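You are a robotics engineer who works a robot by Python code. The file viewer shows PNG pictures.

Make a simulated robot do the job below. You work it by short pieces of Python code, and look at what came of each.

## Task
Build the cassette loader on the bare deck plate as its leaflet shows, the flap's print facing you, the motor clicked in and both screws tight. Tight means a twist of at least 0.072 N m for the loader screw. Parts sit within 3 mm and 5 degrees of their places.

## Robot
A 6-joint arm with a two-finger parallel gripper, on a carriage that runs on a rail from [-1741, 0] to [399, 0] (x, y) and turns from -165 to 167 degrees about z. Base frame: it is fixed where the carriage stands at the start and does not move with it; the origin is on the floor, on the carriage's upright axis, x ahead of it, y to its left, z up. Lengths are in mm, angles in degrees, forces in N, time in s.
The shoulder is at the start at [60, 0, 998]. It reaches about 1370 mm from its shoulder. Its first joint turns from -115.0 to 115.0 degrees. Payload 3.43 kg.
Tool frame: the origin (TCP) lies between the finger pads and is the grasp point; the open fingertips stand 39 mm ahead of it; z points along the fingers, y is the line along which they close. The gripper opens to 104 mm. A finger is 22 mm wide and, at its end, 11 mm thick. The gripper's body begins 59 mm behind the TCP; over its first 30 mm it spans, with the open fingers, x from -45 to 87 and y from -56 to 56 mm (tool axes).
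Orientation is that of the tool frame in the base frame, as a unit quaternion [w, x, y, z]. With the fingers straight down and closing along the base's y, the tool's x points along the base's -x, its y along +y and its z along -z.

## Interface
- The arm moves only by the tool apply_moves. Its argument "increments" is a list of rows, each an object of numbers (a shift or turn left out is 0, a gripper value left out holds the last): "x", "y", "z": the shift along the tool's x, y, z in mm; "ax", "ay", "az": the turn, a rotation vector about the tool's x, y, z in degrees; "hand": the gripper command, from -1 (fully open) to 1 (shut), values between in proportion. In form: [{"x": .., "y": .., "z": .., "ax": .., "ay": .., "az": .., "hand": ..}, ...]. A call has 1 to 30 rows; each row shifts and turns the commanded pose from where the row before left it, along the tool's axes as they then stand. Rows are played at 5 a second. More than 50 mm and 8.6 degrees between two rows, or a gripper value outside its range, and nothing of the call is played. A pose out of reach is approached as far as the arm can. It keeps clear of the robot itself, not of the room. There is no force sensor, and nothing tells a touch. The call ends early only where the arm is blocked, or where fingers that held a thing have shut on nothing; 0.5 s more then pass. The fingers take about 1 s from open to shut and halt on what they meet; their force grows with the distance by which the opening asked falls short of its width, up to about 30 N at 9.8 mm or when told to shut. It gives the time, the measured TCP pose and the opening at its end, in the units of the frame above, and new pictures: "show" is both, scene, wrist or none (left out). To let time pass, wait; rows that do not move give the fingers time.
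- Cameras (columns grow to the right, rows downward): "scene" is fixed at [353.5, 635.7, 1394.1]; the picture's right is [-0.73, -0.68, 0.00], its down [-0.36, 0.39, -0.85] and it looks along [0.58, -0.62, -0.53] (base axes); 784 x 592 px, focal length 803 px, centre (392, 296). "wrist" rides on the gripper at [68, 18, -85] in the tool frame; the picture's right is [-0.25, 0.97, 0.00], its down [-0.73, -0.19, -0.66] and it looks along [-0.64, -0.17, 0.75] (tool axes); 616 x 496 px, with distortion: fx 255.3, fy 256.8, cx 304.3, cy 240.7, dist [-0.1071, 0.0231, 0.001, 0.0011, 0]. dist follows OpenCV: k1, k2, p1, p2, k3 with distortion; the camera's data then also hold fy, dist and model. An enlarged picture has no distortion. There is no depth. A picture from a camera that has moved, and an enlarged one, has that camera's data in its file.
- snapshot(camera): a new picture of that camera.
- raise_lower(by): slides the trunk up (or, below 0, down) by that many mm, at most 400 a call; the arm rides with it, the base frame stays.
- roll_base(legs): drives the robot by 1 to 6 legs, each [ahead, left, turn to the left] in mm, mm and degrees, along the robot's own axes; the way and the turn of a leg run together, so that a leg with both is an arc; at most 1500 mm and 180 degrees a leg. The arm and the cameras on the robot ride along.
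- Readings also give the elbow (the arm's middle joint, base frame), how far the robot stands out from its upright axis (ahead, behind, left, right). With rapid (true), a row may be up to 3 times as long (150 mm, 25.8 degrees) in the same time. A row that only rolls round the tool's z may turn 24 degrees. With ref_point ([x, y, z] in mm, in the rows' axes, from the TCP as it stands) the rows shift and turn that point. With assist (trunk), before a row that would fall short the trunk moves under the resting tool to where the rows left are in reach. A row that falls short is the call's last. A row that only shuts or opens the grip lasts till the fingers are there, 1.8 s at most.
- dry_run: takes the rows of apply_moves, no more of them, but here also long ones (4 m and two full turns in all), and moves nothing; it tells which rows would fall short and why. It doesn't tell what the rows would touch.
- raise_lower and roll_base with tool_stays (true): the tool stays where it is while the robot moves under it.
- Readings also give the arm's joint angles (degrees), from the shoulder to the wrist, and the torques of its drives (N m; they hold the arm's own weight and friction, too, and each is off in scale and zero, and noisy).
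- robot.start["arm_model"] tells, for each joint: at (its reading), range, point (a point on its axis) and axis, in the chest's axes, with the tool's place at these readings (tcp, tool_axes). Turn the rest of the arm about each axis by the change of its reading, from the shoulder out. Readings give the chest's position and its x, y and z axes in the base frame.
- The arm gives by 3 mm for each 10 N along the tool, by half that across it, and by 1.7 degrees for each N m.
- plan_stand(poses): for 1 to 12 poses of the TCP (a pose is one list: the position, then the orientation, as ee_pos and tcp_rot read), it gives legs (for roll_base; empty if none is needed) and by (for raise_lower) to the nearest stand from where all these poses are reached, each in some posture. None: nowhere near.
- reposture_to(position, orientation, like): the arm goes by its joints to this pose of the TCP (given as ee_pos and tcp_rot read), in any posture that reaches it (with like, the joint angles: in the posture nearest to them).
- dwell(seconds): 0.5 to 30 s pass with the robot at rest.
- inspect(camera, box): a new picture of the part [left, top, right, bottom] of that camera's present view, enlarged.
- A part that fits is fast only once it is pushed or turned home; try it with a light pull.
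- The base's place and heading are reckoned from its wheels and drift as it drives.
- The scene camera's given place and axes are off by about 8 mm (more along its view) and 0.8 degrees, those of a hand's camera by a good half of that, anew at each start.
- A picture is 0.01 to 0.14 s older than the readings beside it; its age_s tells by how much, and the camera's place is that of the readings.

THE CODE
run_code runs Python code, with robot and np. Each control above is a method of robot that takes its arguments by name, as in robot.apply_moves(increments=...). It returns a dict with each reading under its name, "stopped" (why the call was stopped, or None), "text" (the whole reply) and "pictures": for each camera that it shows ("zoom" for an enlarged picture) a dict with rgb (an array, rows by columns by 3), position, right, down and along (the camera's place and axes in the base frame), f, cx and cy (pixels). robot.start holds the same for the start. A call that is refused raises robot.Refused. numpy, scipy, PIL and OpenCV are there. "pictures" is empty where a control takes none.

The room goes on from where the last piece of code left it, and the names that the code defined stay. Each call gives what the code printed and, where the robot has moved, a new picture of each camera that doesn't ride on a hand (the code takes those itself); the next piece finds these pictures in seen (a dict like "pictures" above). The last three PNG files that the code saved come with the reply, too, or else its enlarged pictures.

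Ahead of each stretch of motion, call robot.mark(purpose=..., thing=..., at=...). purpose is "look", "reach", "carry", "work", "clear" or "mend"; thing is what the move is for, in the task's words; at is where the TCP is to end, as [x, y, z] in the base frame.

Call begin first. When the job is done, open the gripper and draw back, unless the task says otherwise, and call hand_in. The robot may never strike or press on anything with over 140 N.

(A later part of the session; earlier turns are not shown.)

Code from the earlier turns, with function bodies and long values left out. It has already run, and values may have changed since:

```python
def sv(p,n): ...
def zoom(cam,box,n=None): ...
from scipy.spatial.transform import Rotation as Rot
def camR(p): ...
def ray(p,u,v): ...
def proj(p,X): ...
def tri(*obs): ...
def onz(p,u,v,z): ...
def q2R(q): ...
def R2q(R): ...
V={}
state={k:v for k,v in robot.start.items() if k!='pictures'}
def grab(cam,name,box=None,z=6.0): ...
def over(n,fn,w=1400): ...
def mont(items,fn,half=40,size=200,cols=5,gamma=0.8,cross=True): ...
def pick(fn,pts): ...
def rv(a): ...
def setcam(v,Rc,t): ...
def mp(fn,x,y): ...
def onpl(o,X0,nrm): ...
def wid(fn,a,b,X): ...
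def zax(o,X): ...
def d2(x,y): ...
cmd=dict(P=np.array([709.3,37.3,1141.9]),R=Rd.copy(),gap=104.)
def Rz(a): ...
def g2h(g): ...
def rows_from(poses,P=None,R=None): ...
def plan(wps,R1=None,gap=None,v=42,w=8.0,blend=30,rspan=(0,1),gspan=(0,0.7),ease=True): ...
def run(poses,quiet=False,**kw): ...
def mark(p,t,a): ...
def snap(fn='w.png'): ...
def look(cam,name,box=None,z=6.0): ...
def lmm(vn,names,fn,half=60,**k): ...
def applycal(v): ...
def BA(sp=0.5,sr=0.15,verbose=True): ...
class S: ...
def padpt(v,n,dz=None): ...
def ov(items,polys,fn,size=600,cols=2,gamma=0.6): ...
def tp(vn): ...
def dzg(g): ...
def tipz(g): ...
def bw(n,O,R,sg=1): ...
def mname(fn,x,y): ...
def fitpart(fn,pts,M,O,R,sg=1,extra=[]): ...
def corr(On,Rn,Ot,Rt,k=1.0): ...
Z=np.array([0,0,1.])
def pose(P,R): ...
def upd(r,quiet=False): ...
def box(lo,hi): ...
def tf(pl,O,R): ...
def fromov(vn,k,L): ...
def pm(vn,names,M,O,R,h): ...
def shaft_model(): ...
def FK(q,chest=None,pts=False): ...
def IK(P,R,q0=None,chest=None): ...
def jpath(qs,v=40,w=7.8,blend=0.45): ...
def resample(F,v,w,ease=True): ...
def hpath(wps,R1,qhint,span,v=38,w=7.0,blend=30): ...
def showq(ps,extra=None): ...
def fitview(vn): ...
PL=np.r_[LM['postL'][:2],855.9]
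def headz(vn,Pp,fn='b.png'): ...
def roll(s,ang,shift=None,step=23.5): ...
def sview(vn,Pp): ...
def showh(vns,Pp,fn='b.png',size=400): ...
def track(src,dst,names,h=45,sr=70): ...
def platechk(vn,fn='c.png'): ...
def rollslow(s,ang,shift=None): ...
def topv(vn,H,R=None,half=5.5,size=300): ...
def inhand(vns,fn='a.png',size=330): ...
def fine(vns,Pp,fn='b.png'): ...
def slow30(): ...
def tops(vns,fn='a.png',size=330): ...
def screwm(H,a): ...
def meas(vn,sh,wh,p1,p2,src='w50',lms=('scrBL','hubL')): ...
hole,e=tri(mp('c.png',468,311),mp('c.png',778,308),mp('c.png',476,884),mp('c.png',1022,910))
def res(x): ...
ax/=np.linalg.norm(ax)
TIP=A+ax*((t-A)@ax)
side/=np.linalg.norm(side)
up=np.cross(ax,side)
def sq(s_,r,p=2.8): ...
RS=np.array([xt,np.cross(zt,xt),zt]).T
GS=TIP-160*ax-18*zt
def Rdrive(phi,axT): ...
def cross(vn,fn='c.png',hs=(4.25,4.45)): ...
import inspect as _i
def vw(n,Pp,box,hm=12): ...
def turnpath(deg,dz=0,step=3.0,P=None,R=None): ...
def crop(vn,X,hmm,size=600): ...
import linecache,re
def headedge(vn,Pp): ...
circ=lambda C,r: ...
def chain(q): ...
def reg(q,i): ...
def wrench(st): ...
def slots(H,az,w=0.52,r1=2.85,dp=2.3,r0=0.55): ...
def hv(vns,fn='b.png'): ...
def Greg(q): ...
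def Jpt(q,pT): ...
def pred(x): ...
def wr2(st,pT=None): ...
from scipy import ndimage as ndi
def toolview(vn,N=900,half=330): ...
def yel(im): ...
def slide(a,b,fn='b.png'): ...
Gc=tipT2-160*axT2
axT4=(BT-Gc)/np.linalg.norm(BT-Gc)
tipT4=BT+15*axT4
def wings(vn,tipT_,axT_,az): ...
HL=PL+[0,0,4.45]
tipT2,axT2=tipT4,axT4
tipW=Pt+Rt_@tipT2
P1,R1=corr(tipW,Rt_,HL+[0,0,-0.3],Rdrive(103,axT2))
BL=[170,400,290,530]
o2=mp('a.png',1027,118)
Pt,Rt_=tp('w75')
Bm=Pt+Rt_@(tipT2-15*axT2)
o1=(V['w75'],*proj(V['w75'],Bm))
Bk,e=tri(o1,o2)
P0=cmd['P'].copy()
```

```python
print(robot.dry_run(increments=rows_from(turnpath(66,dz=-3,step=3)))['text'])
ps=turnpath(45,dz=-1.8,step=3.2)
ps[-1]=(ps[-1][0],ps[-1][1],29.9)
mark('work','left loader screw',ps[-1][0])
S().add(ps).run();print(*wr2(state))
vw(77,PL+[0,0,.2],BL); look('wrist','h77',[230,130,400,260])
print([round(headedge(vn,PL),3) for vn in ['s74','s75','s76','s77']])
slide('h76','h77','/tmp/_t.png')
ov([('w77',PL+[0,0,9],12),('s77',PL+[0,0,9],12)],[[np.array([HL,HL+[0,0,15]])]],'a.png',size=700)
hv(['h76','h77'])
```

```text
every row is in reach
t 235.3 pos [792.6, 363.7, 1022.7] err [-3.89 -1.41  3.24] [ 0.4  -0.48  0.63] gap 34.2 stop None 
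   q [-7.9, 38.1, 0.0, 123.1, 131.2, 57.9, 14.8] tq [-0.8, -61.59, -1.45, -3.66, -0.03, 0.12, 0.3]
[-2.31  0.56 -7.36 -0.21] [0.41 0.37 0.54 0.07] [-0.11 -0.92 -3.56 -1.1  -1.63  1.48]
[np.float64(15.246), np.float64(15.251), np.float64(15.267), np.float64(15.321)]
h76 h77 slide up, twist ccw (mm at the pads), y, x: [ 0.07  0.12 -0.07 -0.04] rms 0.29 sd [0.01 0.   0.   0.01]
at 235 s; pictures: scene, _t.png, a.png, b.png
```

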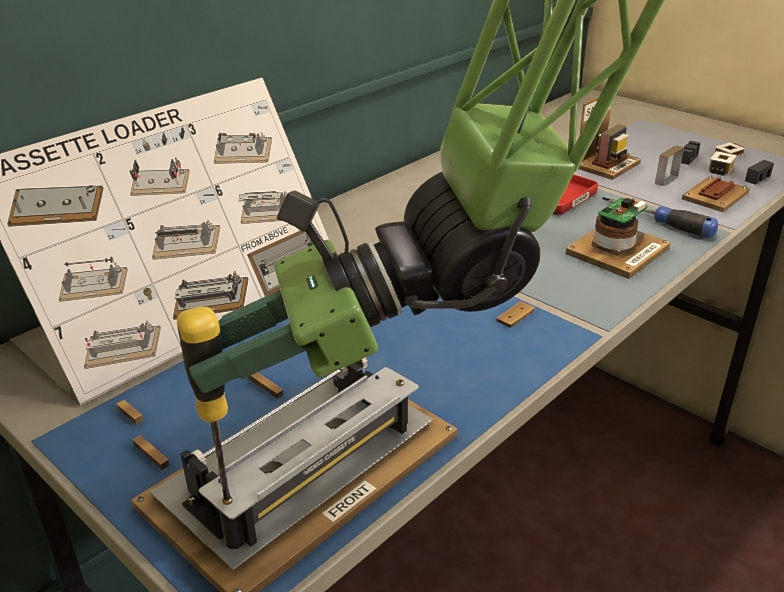

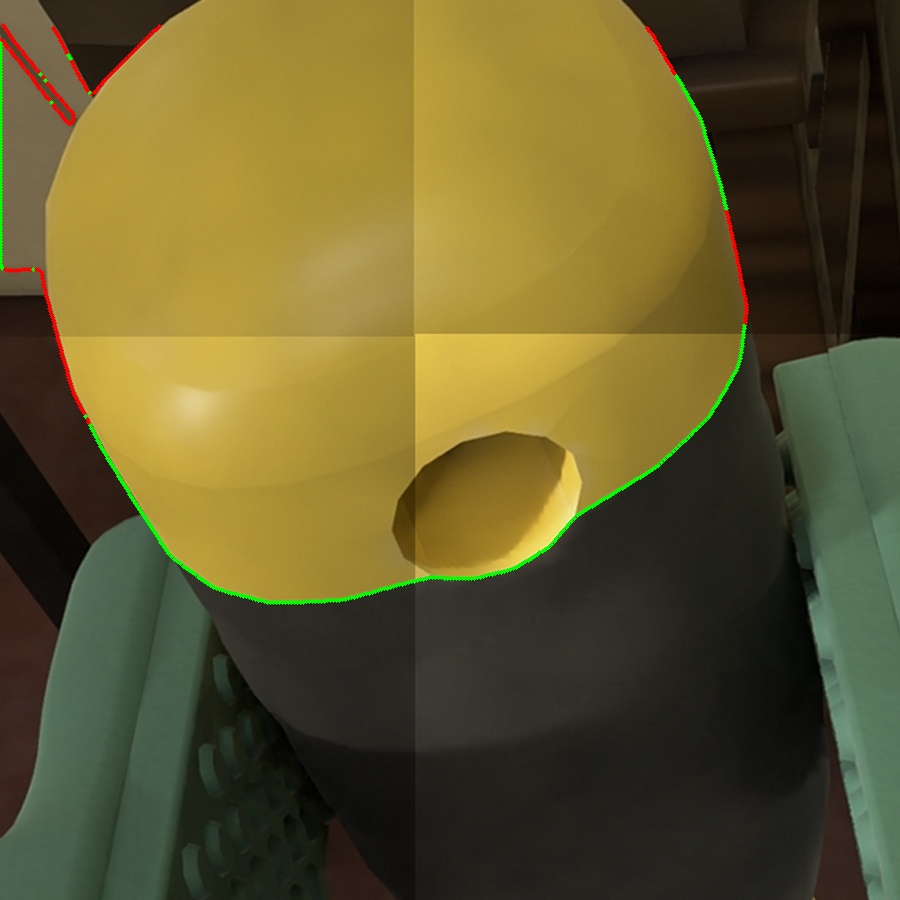

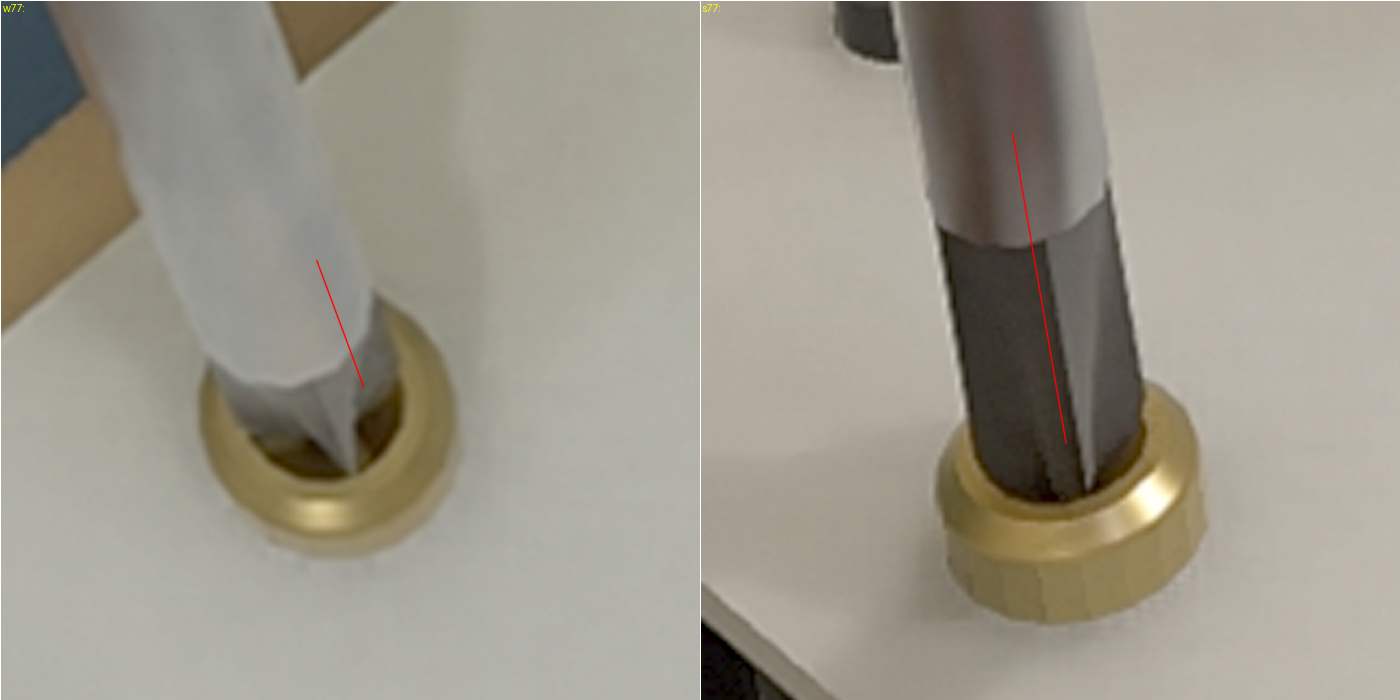

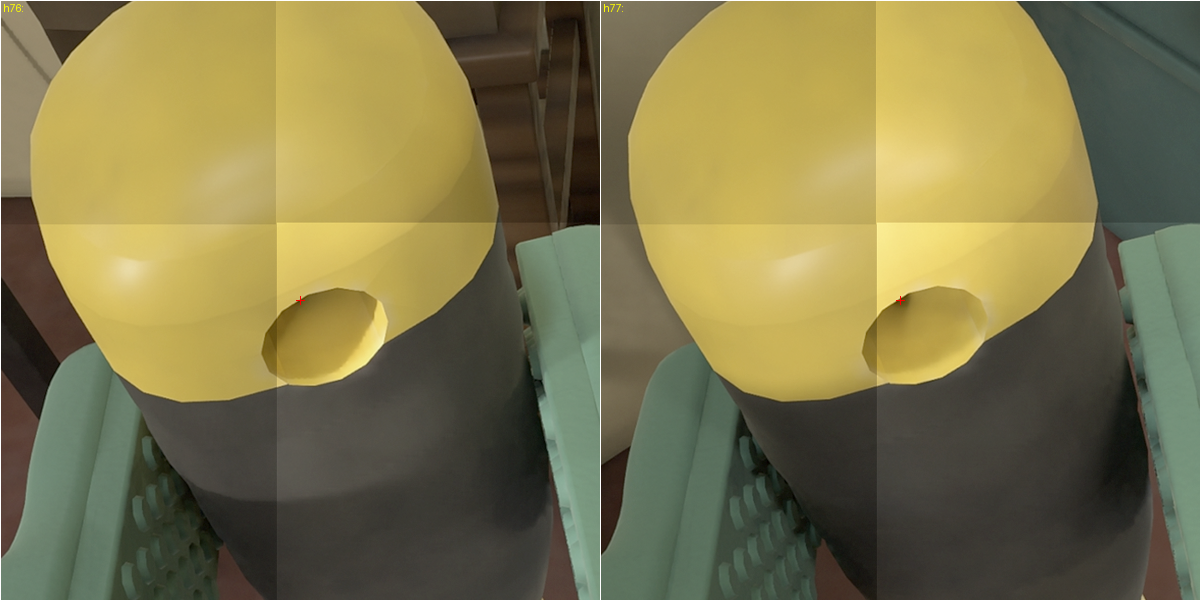

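```python
ps=turnpath(19,step=2.4);n=len(ps);fd=np.interp(np.arange(1,n+1),[0,2,n],[0,2.0,3.6])
ps=[(p+[0,0,-f_],r,g) for f_,(p,r,g) in zip(fd,ps)]
tx=robot.dry_run(increments=rows_from(ps))['text'];print(tx);assert 'every row' in tx
mark('work','left loader screw',ps[-1][0])
S().add(ps).run();print(*wr2(state))
vw(78,PL+[0,0,.2],BL); look('wrist','h78',[230,130,400,260])
print([round(headedge(vn,PL),3) for vn in ['s74','s76','s77','s78']])
def yel(im): return ndi.gaussian_filter(np.minimum(im[...,0],im[...,1]*1.25)-1.6*im[...,2],1.2)+18
slide('h77','h78','/tmp/_t.png')
ov([('w78',PL+[0,0,9],12),('s78',PL+[0,0,9],12)],[[np.array([HL,HL+[0,0,15]])]],'a.png',size=700)
hv(['h77','h78'])
```

```text
every row is in reach
t 237.4 pos [788.6, 368.0, 1021.1] err [-3.68 -0.63  5.26] [ 0.7  -0.62  0.83] gap 34.2 stop None 
   q [-13.5, 37.0, 0.0, 127.8, 159.4, 57.2, 5.9] tq [0.46, -47.54, -1.85, -0.7, 0.09, -2.93, -0.08]
[  2.34   0.95 -23.67  -0.22] [0.52 0.34 0.61 0.07] [ 1.07 -2.56 -5.68 -1.4  -3.49  1.75]
[np.float64(15.246), np.float64(15.267), np.float64(15.321), np.float64(15.351)]
h77 h78 slide up, twist ccw (mm at the pads), y, x: [ 0.74 -0.14 -0.01 -0.14] rms 0.98 sd [0.01 0.01 0.   0.01]
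at 237 s; pictures: scene, _t.png, a.png, b.png
```

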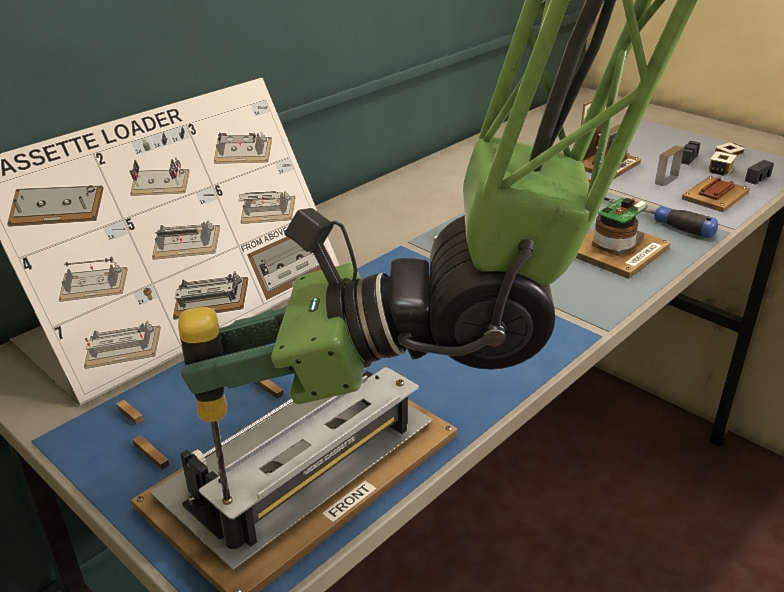

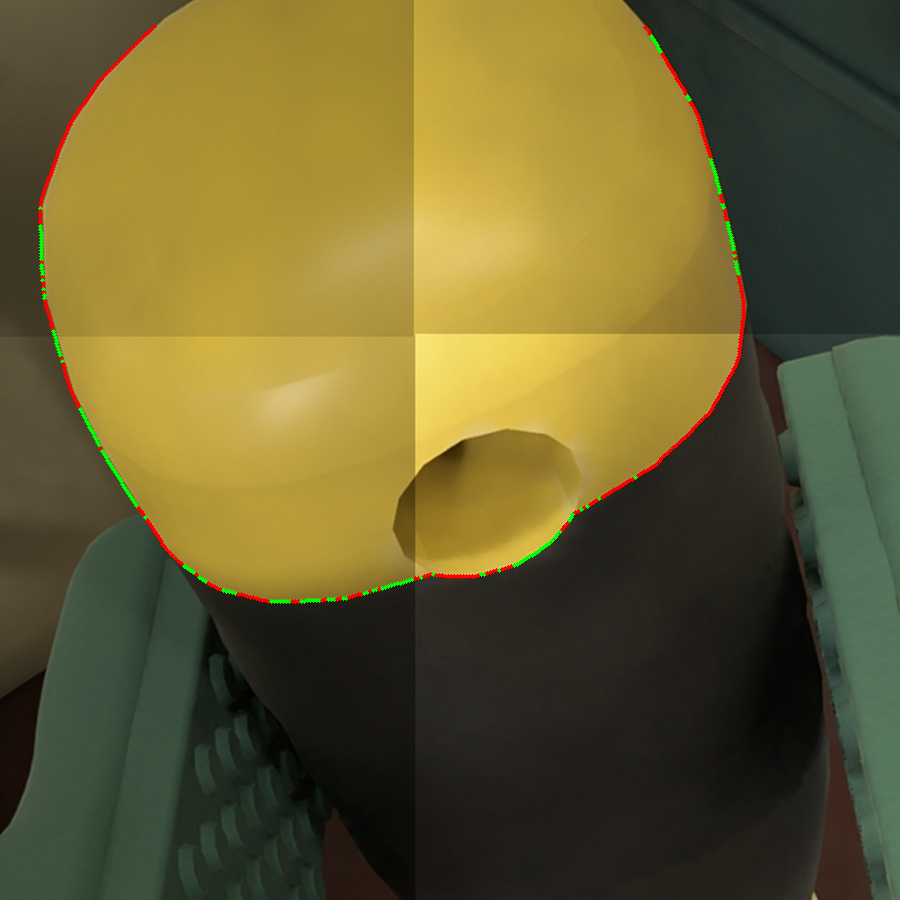

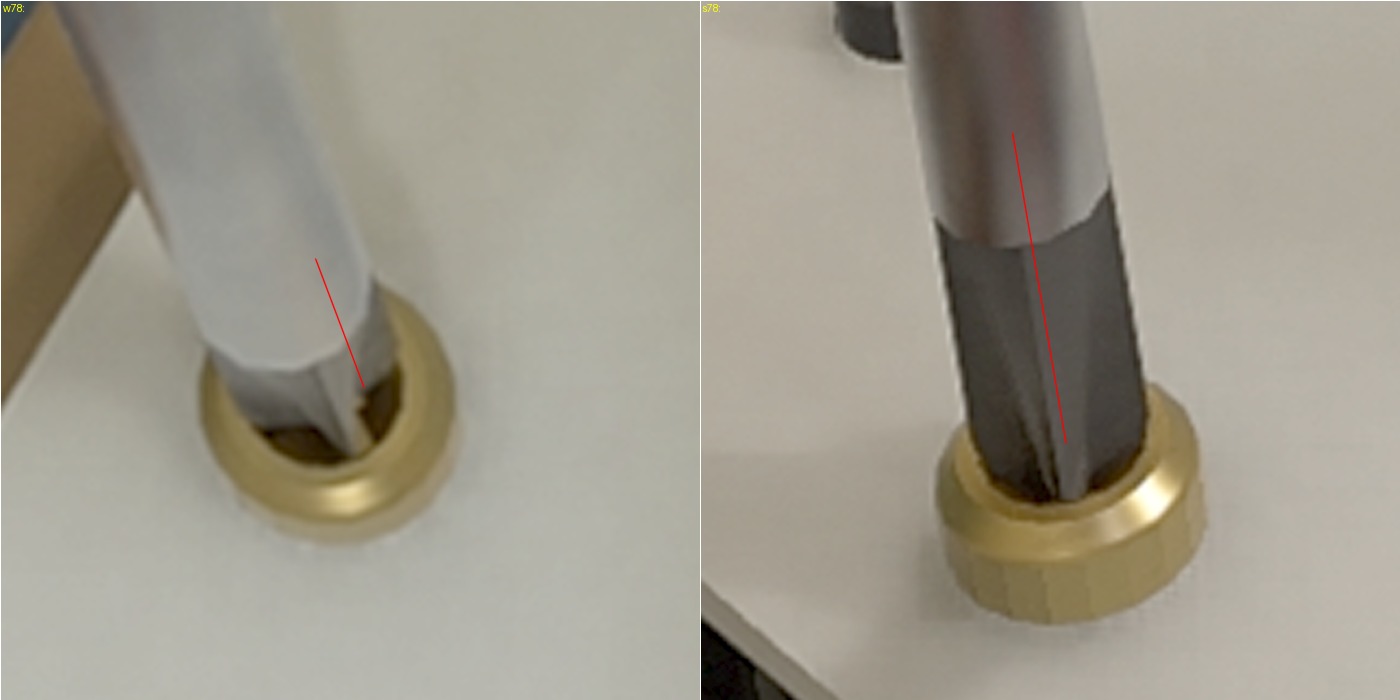

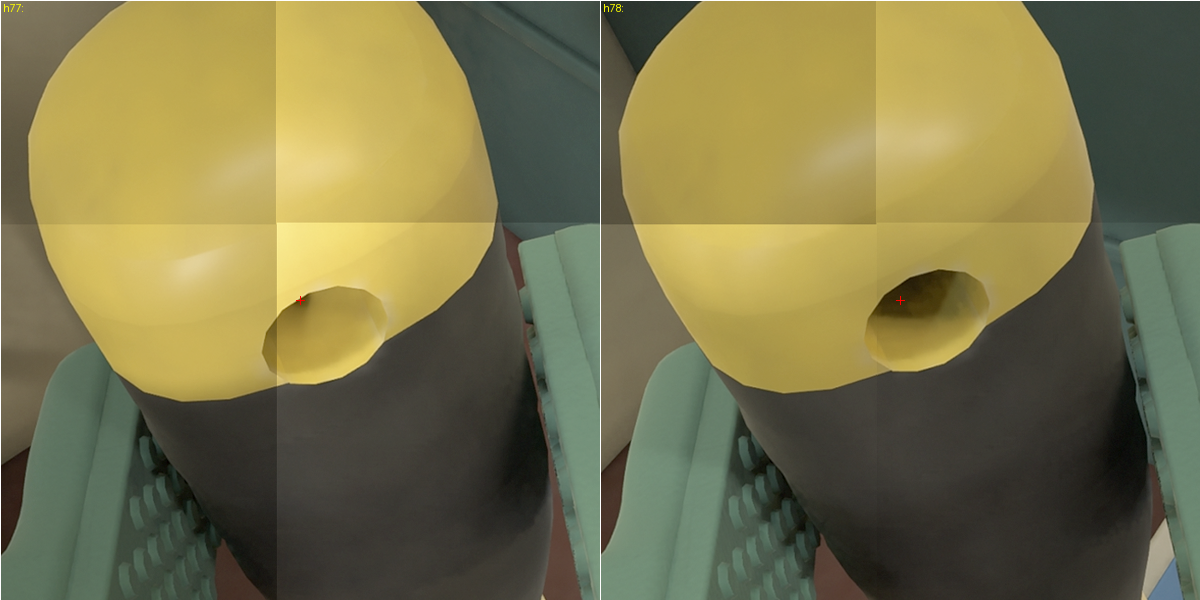

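```python
exec(_i.getsource(slide).replace('np.arange(-14,14.1,.25)','np.arange(-32,32.1,.25)'))
for a,b in (('h77','h78'),('h72','h73'),('h71','h73')): slide(a,b,'/tmp/_t.png')
src={k:''.join(v[2]) for k,v in linecache.cache.items() if isinstance(k,str) and k.startswith('code') and len(v)>2}
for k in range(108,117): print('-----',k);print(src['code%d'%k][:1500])
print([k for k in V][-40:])
```

```text
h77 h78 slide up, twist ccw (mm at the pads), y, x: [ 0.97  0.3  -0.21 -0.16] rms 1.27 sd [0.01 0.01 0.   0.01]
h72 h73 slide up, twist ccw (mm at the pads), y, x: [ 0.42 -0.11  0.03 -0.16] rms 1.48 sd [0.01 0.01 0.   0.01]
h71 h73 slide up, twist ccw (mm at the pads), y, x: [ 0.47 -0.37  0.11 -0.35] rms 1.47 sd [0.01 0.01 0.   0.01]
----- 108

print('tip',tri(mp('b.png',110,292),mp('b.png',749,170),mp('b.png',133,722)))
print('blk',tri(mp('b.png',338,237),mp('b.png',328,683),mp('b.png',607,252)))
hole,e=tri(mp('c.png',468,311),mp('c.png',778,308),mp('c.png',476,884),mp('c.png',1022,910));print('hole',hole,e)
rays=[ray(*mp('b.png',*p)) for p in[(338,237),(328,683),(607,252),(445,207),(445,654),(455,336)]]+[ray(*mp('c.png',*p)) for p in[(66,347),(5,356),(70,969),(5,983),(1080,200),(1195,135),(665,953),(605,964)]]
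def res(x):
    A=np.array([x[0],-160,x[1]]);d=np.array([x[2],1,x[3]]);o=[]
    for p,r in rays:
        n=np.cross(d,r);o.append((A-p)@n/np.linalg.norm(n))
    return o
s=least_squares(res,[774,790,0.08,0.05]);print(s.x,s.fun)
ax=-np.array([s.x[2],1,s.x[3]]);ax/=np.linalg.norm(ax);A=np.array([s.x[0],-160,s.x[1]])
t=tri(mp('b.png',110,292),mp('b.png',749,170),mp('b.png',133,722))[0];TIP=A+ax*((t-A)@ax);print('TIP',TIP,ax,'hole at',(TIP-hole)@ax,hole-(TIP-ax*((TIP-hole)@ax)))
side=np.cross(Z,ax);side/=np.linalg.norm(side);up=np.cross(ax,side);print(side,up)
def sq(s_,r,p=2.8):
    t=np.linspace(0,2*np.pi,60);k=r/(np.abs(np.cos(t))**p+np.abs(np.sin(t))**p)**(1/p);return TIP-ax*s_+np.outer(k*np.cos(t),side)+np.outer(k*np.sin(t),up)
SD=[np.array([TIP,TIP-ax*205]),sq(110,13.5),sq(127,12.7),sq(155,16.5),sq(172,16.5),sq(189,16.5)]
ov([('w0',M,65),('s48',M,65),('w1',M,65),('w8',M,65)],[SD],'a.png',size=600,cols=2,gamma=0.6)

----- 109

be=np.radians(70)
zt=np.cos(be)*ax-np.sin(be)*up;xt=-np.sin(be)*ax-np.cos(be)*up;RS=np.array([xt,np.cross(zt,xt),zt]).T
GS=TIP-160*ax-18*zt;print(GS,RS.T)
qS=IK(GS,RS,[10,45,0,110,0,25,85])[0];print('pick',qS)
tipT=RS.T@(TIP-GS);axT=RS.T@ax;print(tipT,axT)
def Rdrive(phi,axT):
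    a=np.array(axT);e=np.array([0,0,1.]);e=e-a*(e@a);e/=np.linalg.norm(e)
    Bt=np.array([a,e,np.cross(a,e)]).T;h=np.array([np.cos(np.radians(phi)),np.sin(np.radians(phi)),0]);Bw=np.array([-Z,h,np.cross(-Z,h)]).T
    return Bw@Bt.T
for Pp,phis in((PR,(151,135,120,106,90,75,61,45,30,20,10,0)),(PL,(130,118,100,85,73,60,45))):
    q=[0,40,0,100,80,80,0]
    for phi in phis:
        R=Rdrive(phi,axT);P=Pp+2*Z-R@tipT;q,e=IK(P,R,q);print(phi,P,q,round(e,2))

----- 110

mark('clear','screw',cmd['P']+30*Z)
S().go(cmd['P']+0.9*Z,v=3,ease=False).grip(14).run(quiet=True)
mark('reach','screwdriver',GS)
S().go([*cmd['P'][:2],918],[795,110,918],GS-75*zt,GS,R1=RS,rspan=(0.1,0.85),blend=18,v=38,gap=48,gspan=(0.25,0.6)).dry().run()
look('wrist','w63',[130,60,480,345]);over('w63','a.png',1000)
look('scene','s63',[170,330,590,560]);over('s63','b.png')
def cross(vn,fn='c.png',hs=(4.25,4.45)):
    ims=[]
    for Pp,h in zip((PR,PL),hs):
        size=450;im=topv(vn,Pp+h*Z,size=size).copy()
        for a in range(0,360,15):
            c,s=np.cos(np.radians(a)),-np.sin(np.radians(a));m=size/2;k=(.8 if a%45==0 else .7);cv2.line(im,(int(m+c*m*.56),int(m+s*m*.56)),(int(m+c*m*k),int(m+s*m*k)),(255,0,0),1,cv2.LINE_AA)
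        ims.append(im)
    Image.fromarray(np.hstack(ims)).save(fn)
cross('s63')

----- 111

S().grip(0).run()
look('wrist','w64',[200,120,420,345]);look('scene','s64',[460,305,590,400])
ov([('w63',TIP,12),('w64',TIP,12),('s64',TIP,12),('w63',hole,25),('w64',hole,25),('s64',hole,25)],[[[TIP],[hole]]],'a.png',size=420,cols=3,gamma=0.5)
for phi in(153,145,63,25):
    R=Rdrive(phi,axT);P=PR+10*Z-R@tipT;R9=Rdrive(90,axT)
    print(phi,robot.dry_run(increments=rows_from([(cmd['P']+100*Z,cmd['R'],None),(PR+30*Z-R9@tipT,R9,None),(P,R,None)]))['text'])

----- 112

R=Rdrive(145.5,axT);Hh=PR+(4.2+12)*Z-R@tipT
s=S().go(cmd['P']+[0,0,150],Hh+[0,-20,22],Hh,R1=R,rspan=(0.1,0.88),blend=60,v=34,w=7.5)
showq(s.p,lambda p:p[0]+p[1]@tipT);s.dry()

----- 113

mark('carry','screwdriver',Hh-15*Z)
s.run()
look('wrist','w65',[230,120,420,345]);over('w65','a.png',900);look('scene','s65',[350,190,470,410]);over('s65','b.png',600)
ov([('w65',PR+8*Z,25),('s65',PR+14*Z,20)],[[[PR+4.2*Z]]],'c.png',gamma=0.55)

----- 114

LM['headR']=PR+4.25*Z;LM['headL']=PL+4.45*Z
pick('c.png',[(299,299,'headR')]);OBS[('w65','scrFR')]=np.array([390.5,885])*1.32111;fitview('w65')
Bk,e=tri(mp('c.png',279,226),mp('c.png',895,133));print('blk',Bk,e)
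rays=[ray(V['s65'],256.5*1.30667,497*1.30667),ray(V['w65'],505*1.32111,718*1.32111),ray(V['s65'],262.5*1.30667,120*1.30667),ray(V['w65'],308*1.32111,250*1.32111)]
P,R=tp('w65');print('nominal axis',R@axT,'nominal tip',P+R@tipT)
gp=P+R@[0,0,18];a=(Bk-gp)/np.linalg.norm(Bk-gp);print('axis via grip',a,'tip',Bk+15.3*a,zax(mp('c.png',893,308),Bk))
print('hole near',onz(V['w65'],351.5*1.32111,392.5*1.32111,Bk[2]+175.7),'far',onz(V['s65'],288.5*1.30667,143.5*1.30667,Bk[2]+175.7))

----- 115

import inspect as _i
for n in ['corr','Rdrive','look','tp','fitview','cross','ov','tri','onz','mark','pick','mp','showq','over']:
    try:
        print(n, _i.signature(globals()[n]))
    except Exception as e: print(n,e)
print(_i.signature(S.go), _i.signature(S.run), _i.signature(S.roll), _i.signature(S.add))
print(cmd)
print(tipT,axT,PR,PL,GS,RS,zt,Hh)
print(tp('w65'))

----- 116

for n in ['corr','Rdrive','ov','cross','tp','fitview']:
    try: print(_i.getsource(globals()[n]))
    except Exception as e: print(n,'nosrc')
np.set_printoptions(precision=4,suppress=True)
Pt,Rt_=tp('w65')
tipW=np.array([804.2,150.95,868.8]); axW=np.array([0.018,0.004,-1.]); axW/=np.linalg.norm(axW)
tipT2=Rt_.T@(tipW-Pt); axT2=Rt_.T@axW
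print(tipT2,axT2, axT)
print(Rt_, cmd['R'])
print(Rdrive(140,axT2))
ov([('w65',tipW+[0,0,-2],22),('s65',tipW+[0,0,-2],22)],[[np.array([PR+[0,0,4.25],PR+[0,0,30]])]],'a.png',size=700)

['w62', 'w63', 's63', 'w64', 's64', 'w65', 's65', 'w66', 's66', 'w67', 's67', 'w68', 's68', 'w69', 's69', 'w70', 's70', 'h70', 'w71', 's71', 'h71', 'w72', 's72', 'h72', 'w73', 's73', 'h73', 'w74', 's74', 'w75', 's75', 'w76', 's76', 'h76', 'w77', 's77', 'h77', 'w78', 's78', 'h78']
at 237 s; pictures: _t.png
```

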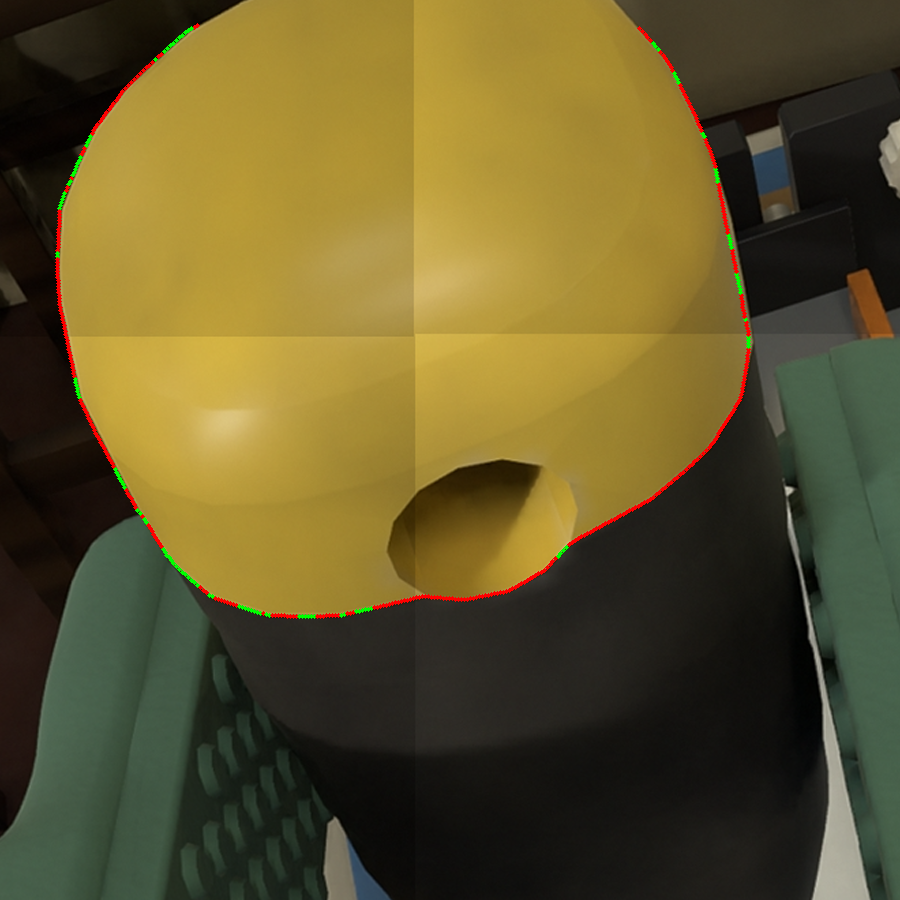

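```python
s_=[v for v in src.values() if 'def slide(' in v][0]
s_=re.search(r'^def slide\(.*?(?=^\S)',s_,re.S|re.M).group(0).replace('np.arange(-14,14.1,.25)','np.arange(-32,32.1,.25)').replace("np.zeros(4),loss='cauchy',f_scale=.3","np.linalg.lstsq(J,d,rcond=None)[0],loss='soft_l1',f_scale=.5")
exec(s_)
for a,b in (('h70','h71'),('h71','h72'),('h72','h73'),('h71','h73'),('h73','h76'),('h77','h78')): slide(a,b,'/tmp/_t.png')
print(TIP,ax,hole,side,up)
M=TIP-100*ax
ov([('s48',M,125),('s74',np.array([777,-120,790.]),60),('w63',M,125),('s63',M,125)],[[[TIP],[hole]]],'a.png',size=700,gamma=0.55)
look('scene','r78',[400,260,590,400]);over('r78','b.png',1100)
```

```text
h70 h71 slide up, twist ccw (mm at the pads), y, x: [ 0.34  0.07 -0.04  0.41] rms 0.81 sd [0.01 0.01 0.   0.01]
h71 h72 slide up, twist ccw (mm at the pads), y, x: [ 0.24  0.08 -0.11 -0.17] rms 0.77 sd [0.01 0.01 0.   0.01]
h72 h73 slide up, twist ccw (mm at the pads), y, x: [ 0.51  0.04 -0.05 -0.16] rms 1.77 sd [0.01 0.01 0.   0.01]
h71 h73 slide up, twist ccw (mm at the pads), y, x: [ 0.72  0.04 -0.1  -0.33] rms 2.42 sd [0.01 0.01 0.   0.01]
h73 h76 slide up, twist ccw (mm at the pads), y, x: [-0.01  0.05 -0.08 -0.09] rms 0.34 sd [0.01 0.01 0.   0.01]
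h77 h78 slide up, twist ccw (mm at the pads), y, x: [ 0.91  0.28 -0.22 -0.21] rms 1.27 sd [0.01 0.01 0.   0.01]
[ 773.96 -173.17  787.72] [-0.08 -0.99 -0.07] [790.72  15.69 814.2 ] [ 1.   -0.08  0.  ] [-0.01 -0.07  1.  ]
r78 (839, 1139, 3) scale 1.0354545454545454
at 237 s; pictures: _t.png, a.png, b.png
```

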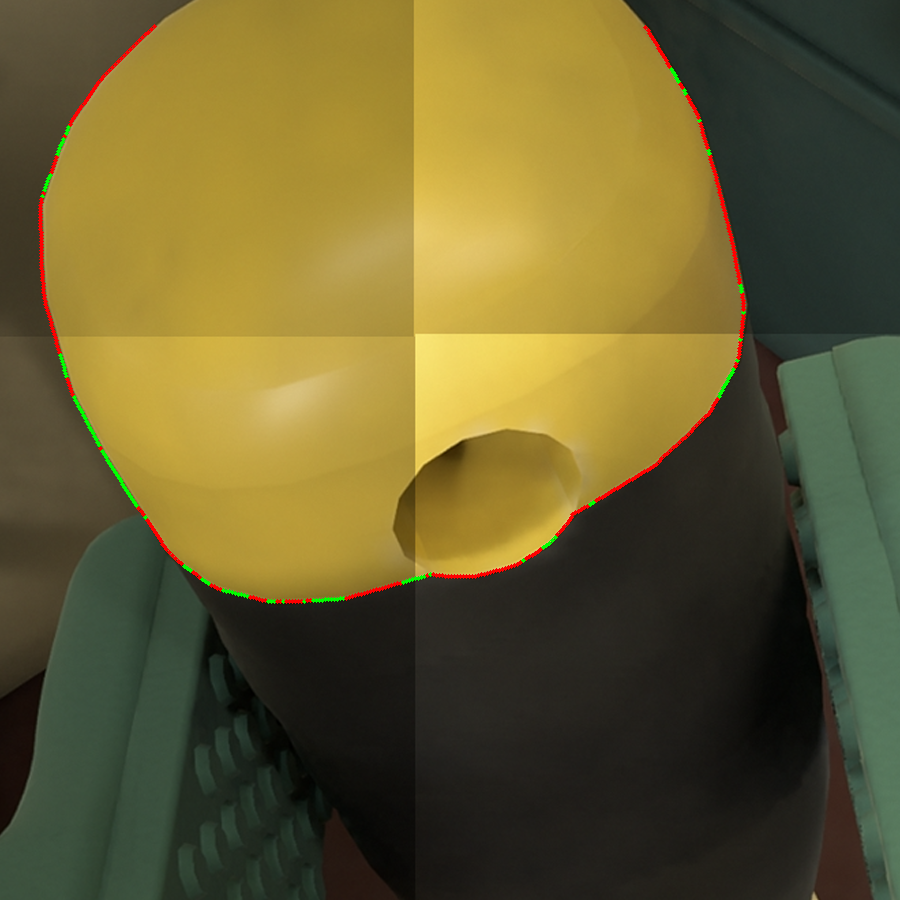

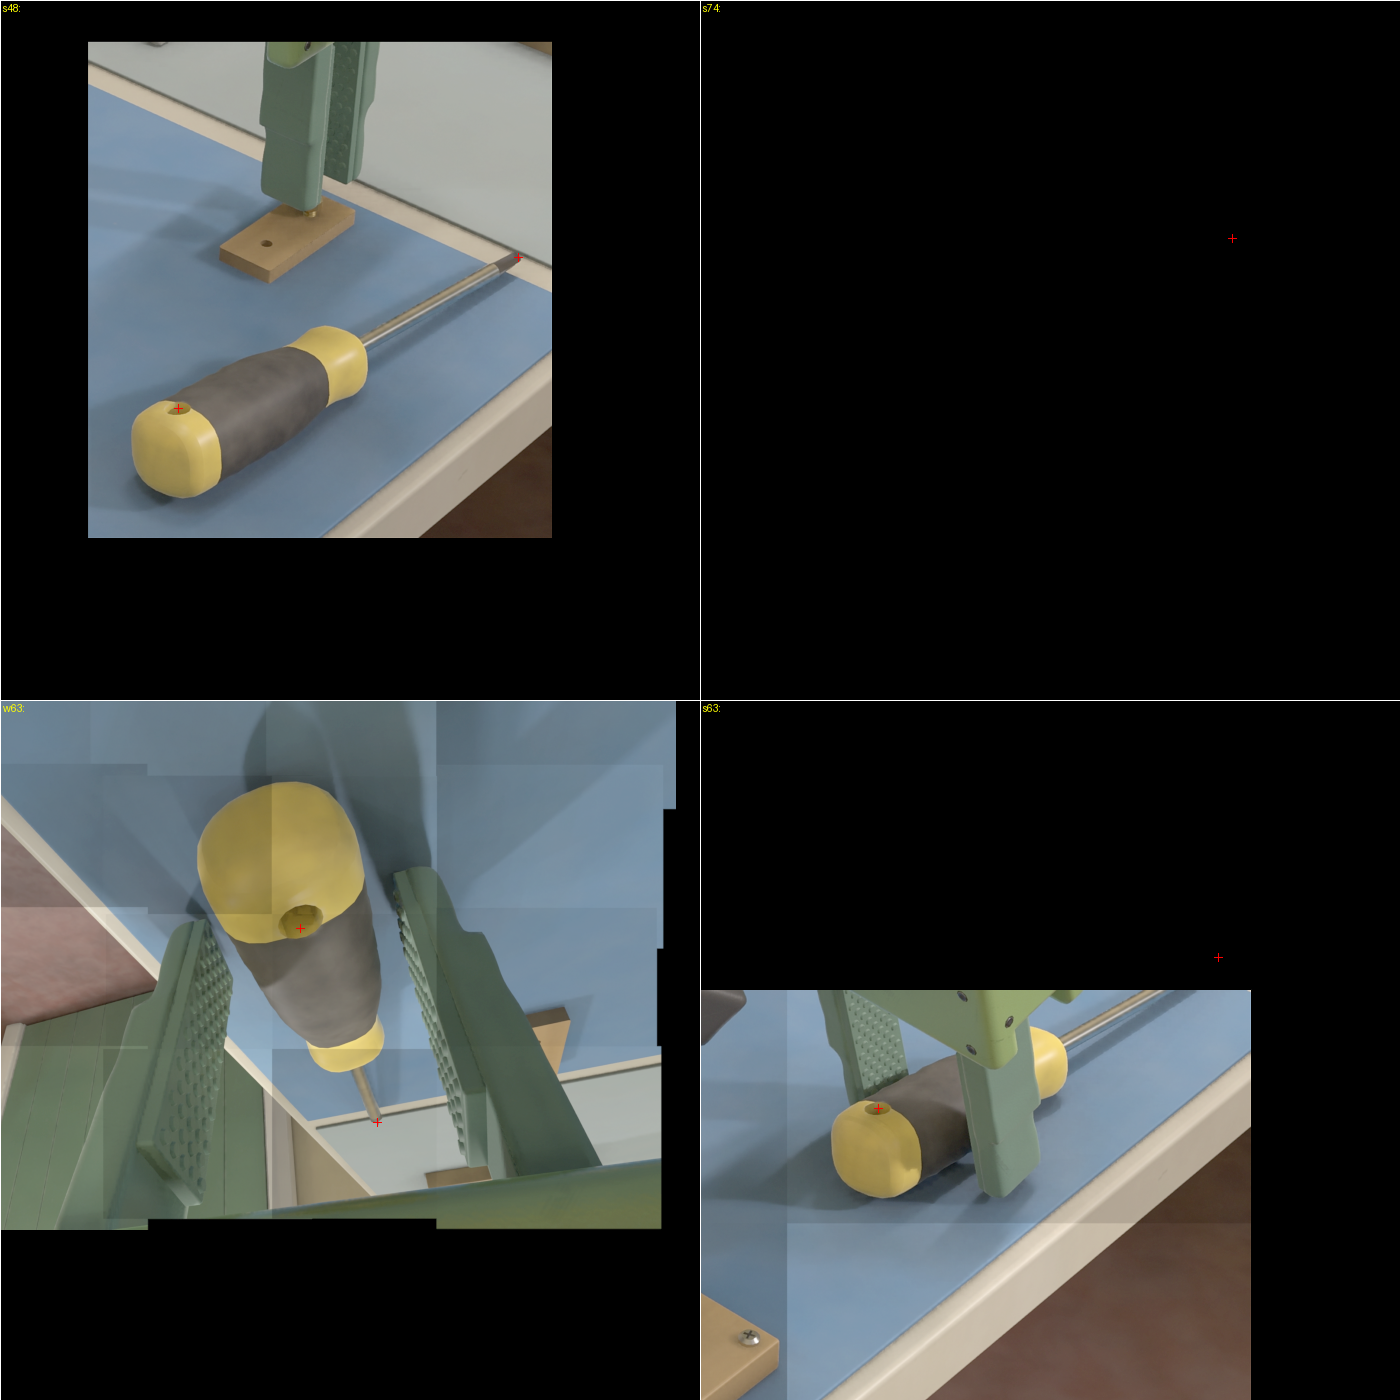

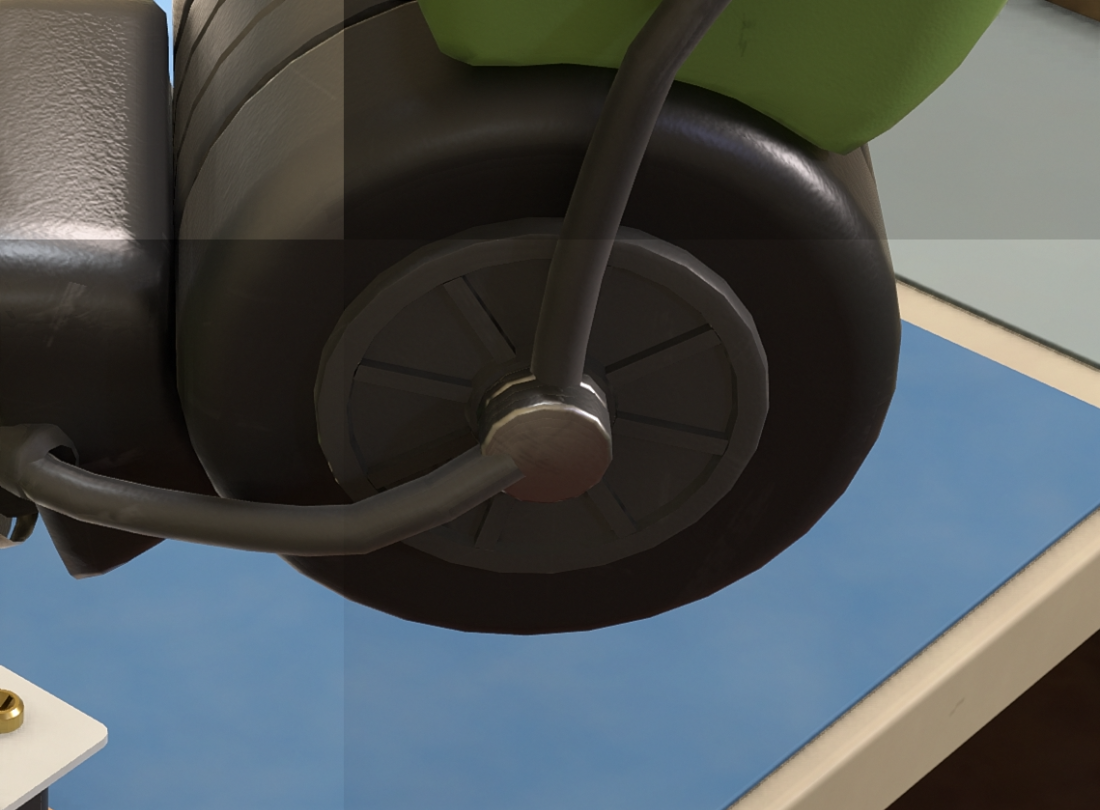

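```python
its=[]
for vn in ['w63','w64','w78']:
    Pt,Rt_=tp(vn);its.append((vn,'',proj(V[vn],Pt+Rt_@(tipT2-8*axT2)),70))
for vn in ['w63','w64','h78']:
    Pt,Rt_=tp(vn);its.append((vn,'',proj(V[vn],Pt+Rt_@(tipT2-180*axT2)),330))
mont(its,'b.png',size=460,cols=3,gamma=0.6)
for vn in ['w63','w64']: print(V[vn]['P']-V[vn]['cmdP'],np.degrees(Rot.from_matrix(V[vn]['R']@V[vn]['cmdR'].T).as_rotvec()))
```

```text
[-1.51  1.57 -1.31] [ 0.19 -0.05  0.14]
[-1.81  0.97 -1.21] [ 0.2  -0.03  0.23]
at 237 s; pictures: b.png
```

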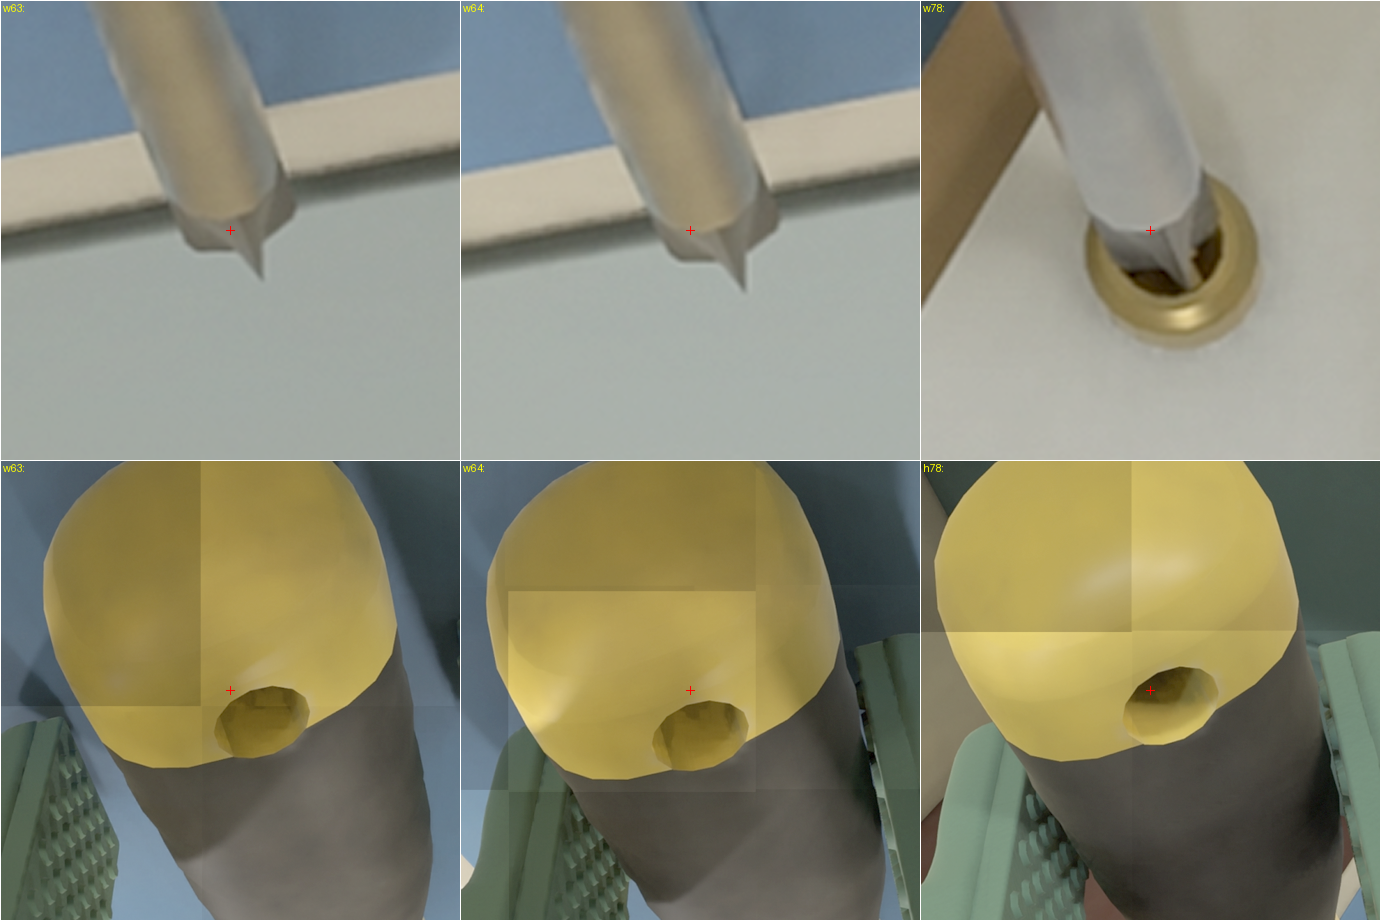

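```python
P0=cmd['P'].copy();R0=cmd['R'].copy();GE=GS+4*ax+[0,0,0.3]
s=S().add([(P0+[0,0,3.5],R0,0),(P0+[0,0,10],R0,None)]).go(P0+[0,0,55],[800,120,1050],GE+[0,0,120],GE+[0,0,7],R1=RS,rspan=(0.07,0.88),blend=40,v=34,w=7.0).go(GE,v=2.4,ease=False)
showq(s.p,lambda p:p[0]+p[1]@tipT2);s.dry()
```

```text
[ 792.28  368.63 1019.34] z [ 0.73  0.59 -0.33] x [0.26 0.21 0.94] [-13.77  37.17   0.   127.27 160.51  55.83   5.58] 0.0 [804.85 378.26 853.05]
[ 792.28  368.63 1025.84] z [ 0.73  0.59 -0.33] x [0.26 0.21 0.94] [-13.77  36.61   0.   127.15 160.35  55.18   5.86] 0.0 [804.85 378.26 859.55]
[ 792.28  368.63 1038.6 ] z [ 0.73  0.59 -0.33] x [0.26 0.21 0.94] [-13.77  35.51   0.   126.88 160.02  53.89   6.43] 0.0 [804.85 378.26 872.32]
[ 792.45  363.08 1062.4 ] z [ 0.73  0.59 -0.33] x [0.26 0.21 0.94] [-13.29  33.42   0.   126.53 158.8   51.66   7.69] 0.0 [805.02 372.72 896.12]
[ 793.43  331.64 1067.7 ] z [ 0.69  0.59 -0.42] x [0.29 0.31 0.91] [-10.3   31.36   0.   125.87 150.83  44.38   9.65] 0.0 [797.7  325.99 900.81]
[ 794.43  299.29 1065.02] z [ 0.64  0.58 -0.51] x [0.32 0.41 0.86] [ -7.41  30.14   0.   124.96 141.53  37.89  12.85] 0.0 [790.84 277.44 899.46]
[ 795.44  266.93 1062.31] z [ 0.58  0.55 -0.6 ] x [0.34 0.5  0.79] [ -4.74  29.19   0.   123.69 130.22  31.96  18.31] 0.0 [784.84 228.77 900.04]
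[ 796.44  234.58 1059.6 ] z [ 0.53  0.51 -0.68] x [0.36 0.59 0.72] [ -2.33  28.51   0.   122.15 116.04  26.96  26.81] 0.0 [779.82 180.22 902.54]
[ 797.45  202.23 1056.89] z [ 0.47  0.47 -0.75] x [0.36 0.68 0.64] [ -0.16  28.09   0.   120.4   98.38  23.36  38.91] 0.0 [775.84 132.01 906.88]
[ 798.45  169.88 1054.18] z [ 0.41  0.41 -0.82] x [0.36 0.75 0.55] [  1.77  27.93   0.   118.53  77.91  21.64  53.87] 0.0 [773.    84.36 912.97]
[ 799.11  137.79 1049.55] z [ 0.35  0.34 -0.87] x [0.35 0.82 0.46] [  3.44  28.1    0.   116.74  57.69  21.8   68.58] 0.0 [770.99  37.78 918.76]
[ 798.33  107.93 1037.09] z [ 0.29  0.27 -0.92] x [0.33 0.87 0.36] [  4.73  28.9    0.   115.46  40.99  22.7   79.81] 0.0 [768.75  -5.6  918.19]
[ 796.16   82.13 1017.56] z [ 0.23  0.19 -0.95] x [0.31 0.92 0.26] [  5.5   30.22   0.   114.71  26.86  23.54  88.73] 0.0 [766.36 -43.72 911.86]
[793.66  57.54 996.5 ] z [ 0.17  0.11 -0.98] x [0.27 0.95 0.15] [  6.06  31.77   0.   114.14  13.83  24.67  96.73] 0.0 [764.88 -79.28 905.1 ]
[791.17  32.94 975.43] z [ 0.12  0.02 -0.99] x [0.23 0.97 0.04] [  6.53  33.45   0.   113.67   1.72  26.18 103.91] 0.0 [ 764.64 -113.32  899.26]
[788.72   8.82 953.84] z [ 0.07 -0.08 -0.99] x [ 0.19  0.98 -0.06] [  6.89  35.3    0.   113.31  -9.51  27.98 110.38] 0.0 [ 765.63 -145.25  893.59]
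[787.01  -7.98 926.35] z [ 0.02 -0.17 -0.99] x [ 0.14  0.98 -0.17] [  6.63  37.74   0.   113.08 -20.17  29.72 117.03] 0.0 [ 768.52 -168.08  882.49]
[786.5  -13.04 894.46] z [-0.02 -0.27 -0.96] x [ 0.08  0.96 -0.27] [  5.45  40.73   0.   112.73 -29.96  31.94 123.93] 0.0 [ 773.68 -177.34  867.21]
[786.5  -13.04 861.34] z [-0.02 -0.28 -0.96] x [ 0.08  0.96 -0.28] [  5.28  43.24   0.   113.13 -33.27  30.03 127.36] 0.0 [ 774.38 -177.7   835.99]
[786.5  -13.04 835.8 ] z [-0.02 -0.28 -0.96] x [ 0.08  0.96 -0.28] [  5.28  45.16   0.   113.39 -35.48  28.23 129.88] 0.0 [ 774.38 -177.7   810.45]
[786.5  -13.04 823.03] z [-0.02 -0.28 -0.96] x [ 0.08  0.96 -0.28] [  5.28  46.13   0.   113.48 -36.66  27.38 131.22] 0.0 [ 774.38 -177.7   797.68]
[786.5  -13.04 820.7 ] z [-0.02 -0.28 -0.96] x [ 0.08  0.96 -0.28] [  5.28  46.31   0.   113.49 -36.88  27.23 131.47] 0.0 [ 774.38 -177.7   795.35]
[786.5  -13.04 818.37] z [-0.02 -0.28 -0.96] x [ 0.08  0.96 -0.28] [  5.28  46.49   0.   113.5  -37.1   27.07 131.72] 0.0 [ 774.38 -177.7   793.01]
[786.5  -13.04 816.03] z [-0.02 -0.28 -0.96] x [ 0.08  0.96 -0.28] [  5.28  46.67   0.   113.51 -37.33  26.92 131.97] 0.0 [ 774.38 -177.7   790.68]
24 rows; every row is in reach
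at 237 s; pictures: scene
```

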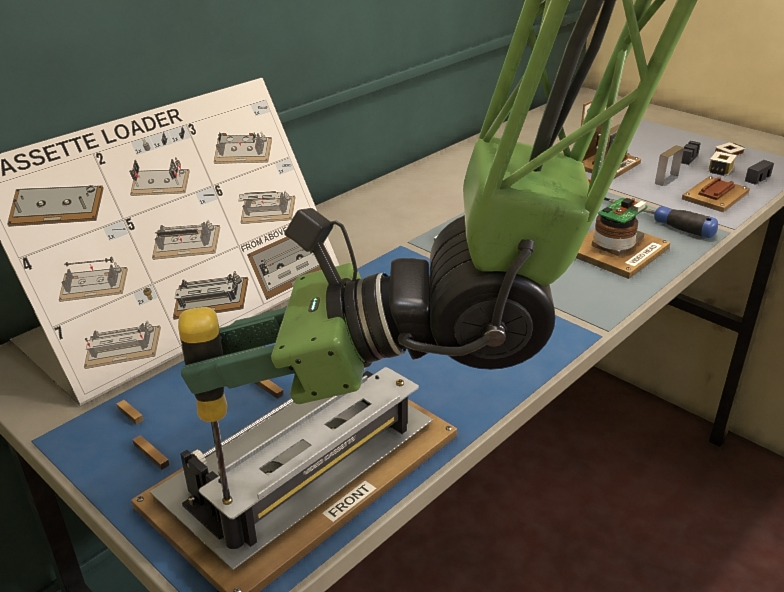

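```python
s=S().add([(P0+[0,0,3.5],R0,0),(P0+[0,0,10],R0,None)]).go(P0+[0,0,55],[800,120,1050],GE+[0,0,120],GE+[0,0,7],R1=RS,rspan=(0.07,0.88),blend=40,v=30,w=6.0).go(GE,v=2.4,ease=False)
print(len(s.p));mark('carry','screwdriver back to its place',GE)
s.run();print(*wr2(state,Gc))
look('wrist','w79',[200,120,420,345]);look('scene','s79',[150,300,600,580])
cross('s79','c.png')
ov([('s64',TIP-10*ax,18),('s79',TIP-10*ax,18),('s64',hole-12*Z,30),('s79',hole-12*Z,30)],[[[TIP],[hole]]],'a.png',size=520,gamma=0.5)
```

```text
27
t 243.2 pos [785.3, -11.4, 814.6] err [-1.2   1.64 -1.43] [ 0.19 -0.33  0.43] gap 34.2 stop None 
   q [5.3, 46.5, 0.0, 114.1, -37.8, 26.2, 132.3] tq [-0.41, -71.25, -0.97, -5.59, -0.11, 0.3, -0.02]
[ 0.2  -0.14 -3.96 -0.08] [0.31 0.37 0.62 0.04] [-2.1   1.68 -1.37 -1.87  1.58  1.44]
at 243 s; pictures: scene, c.png, a.png
```

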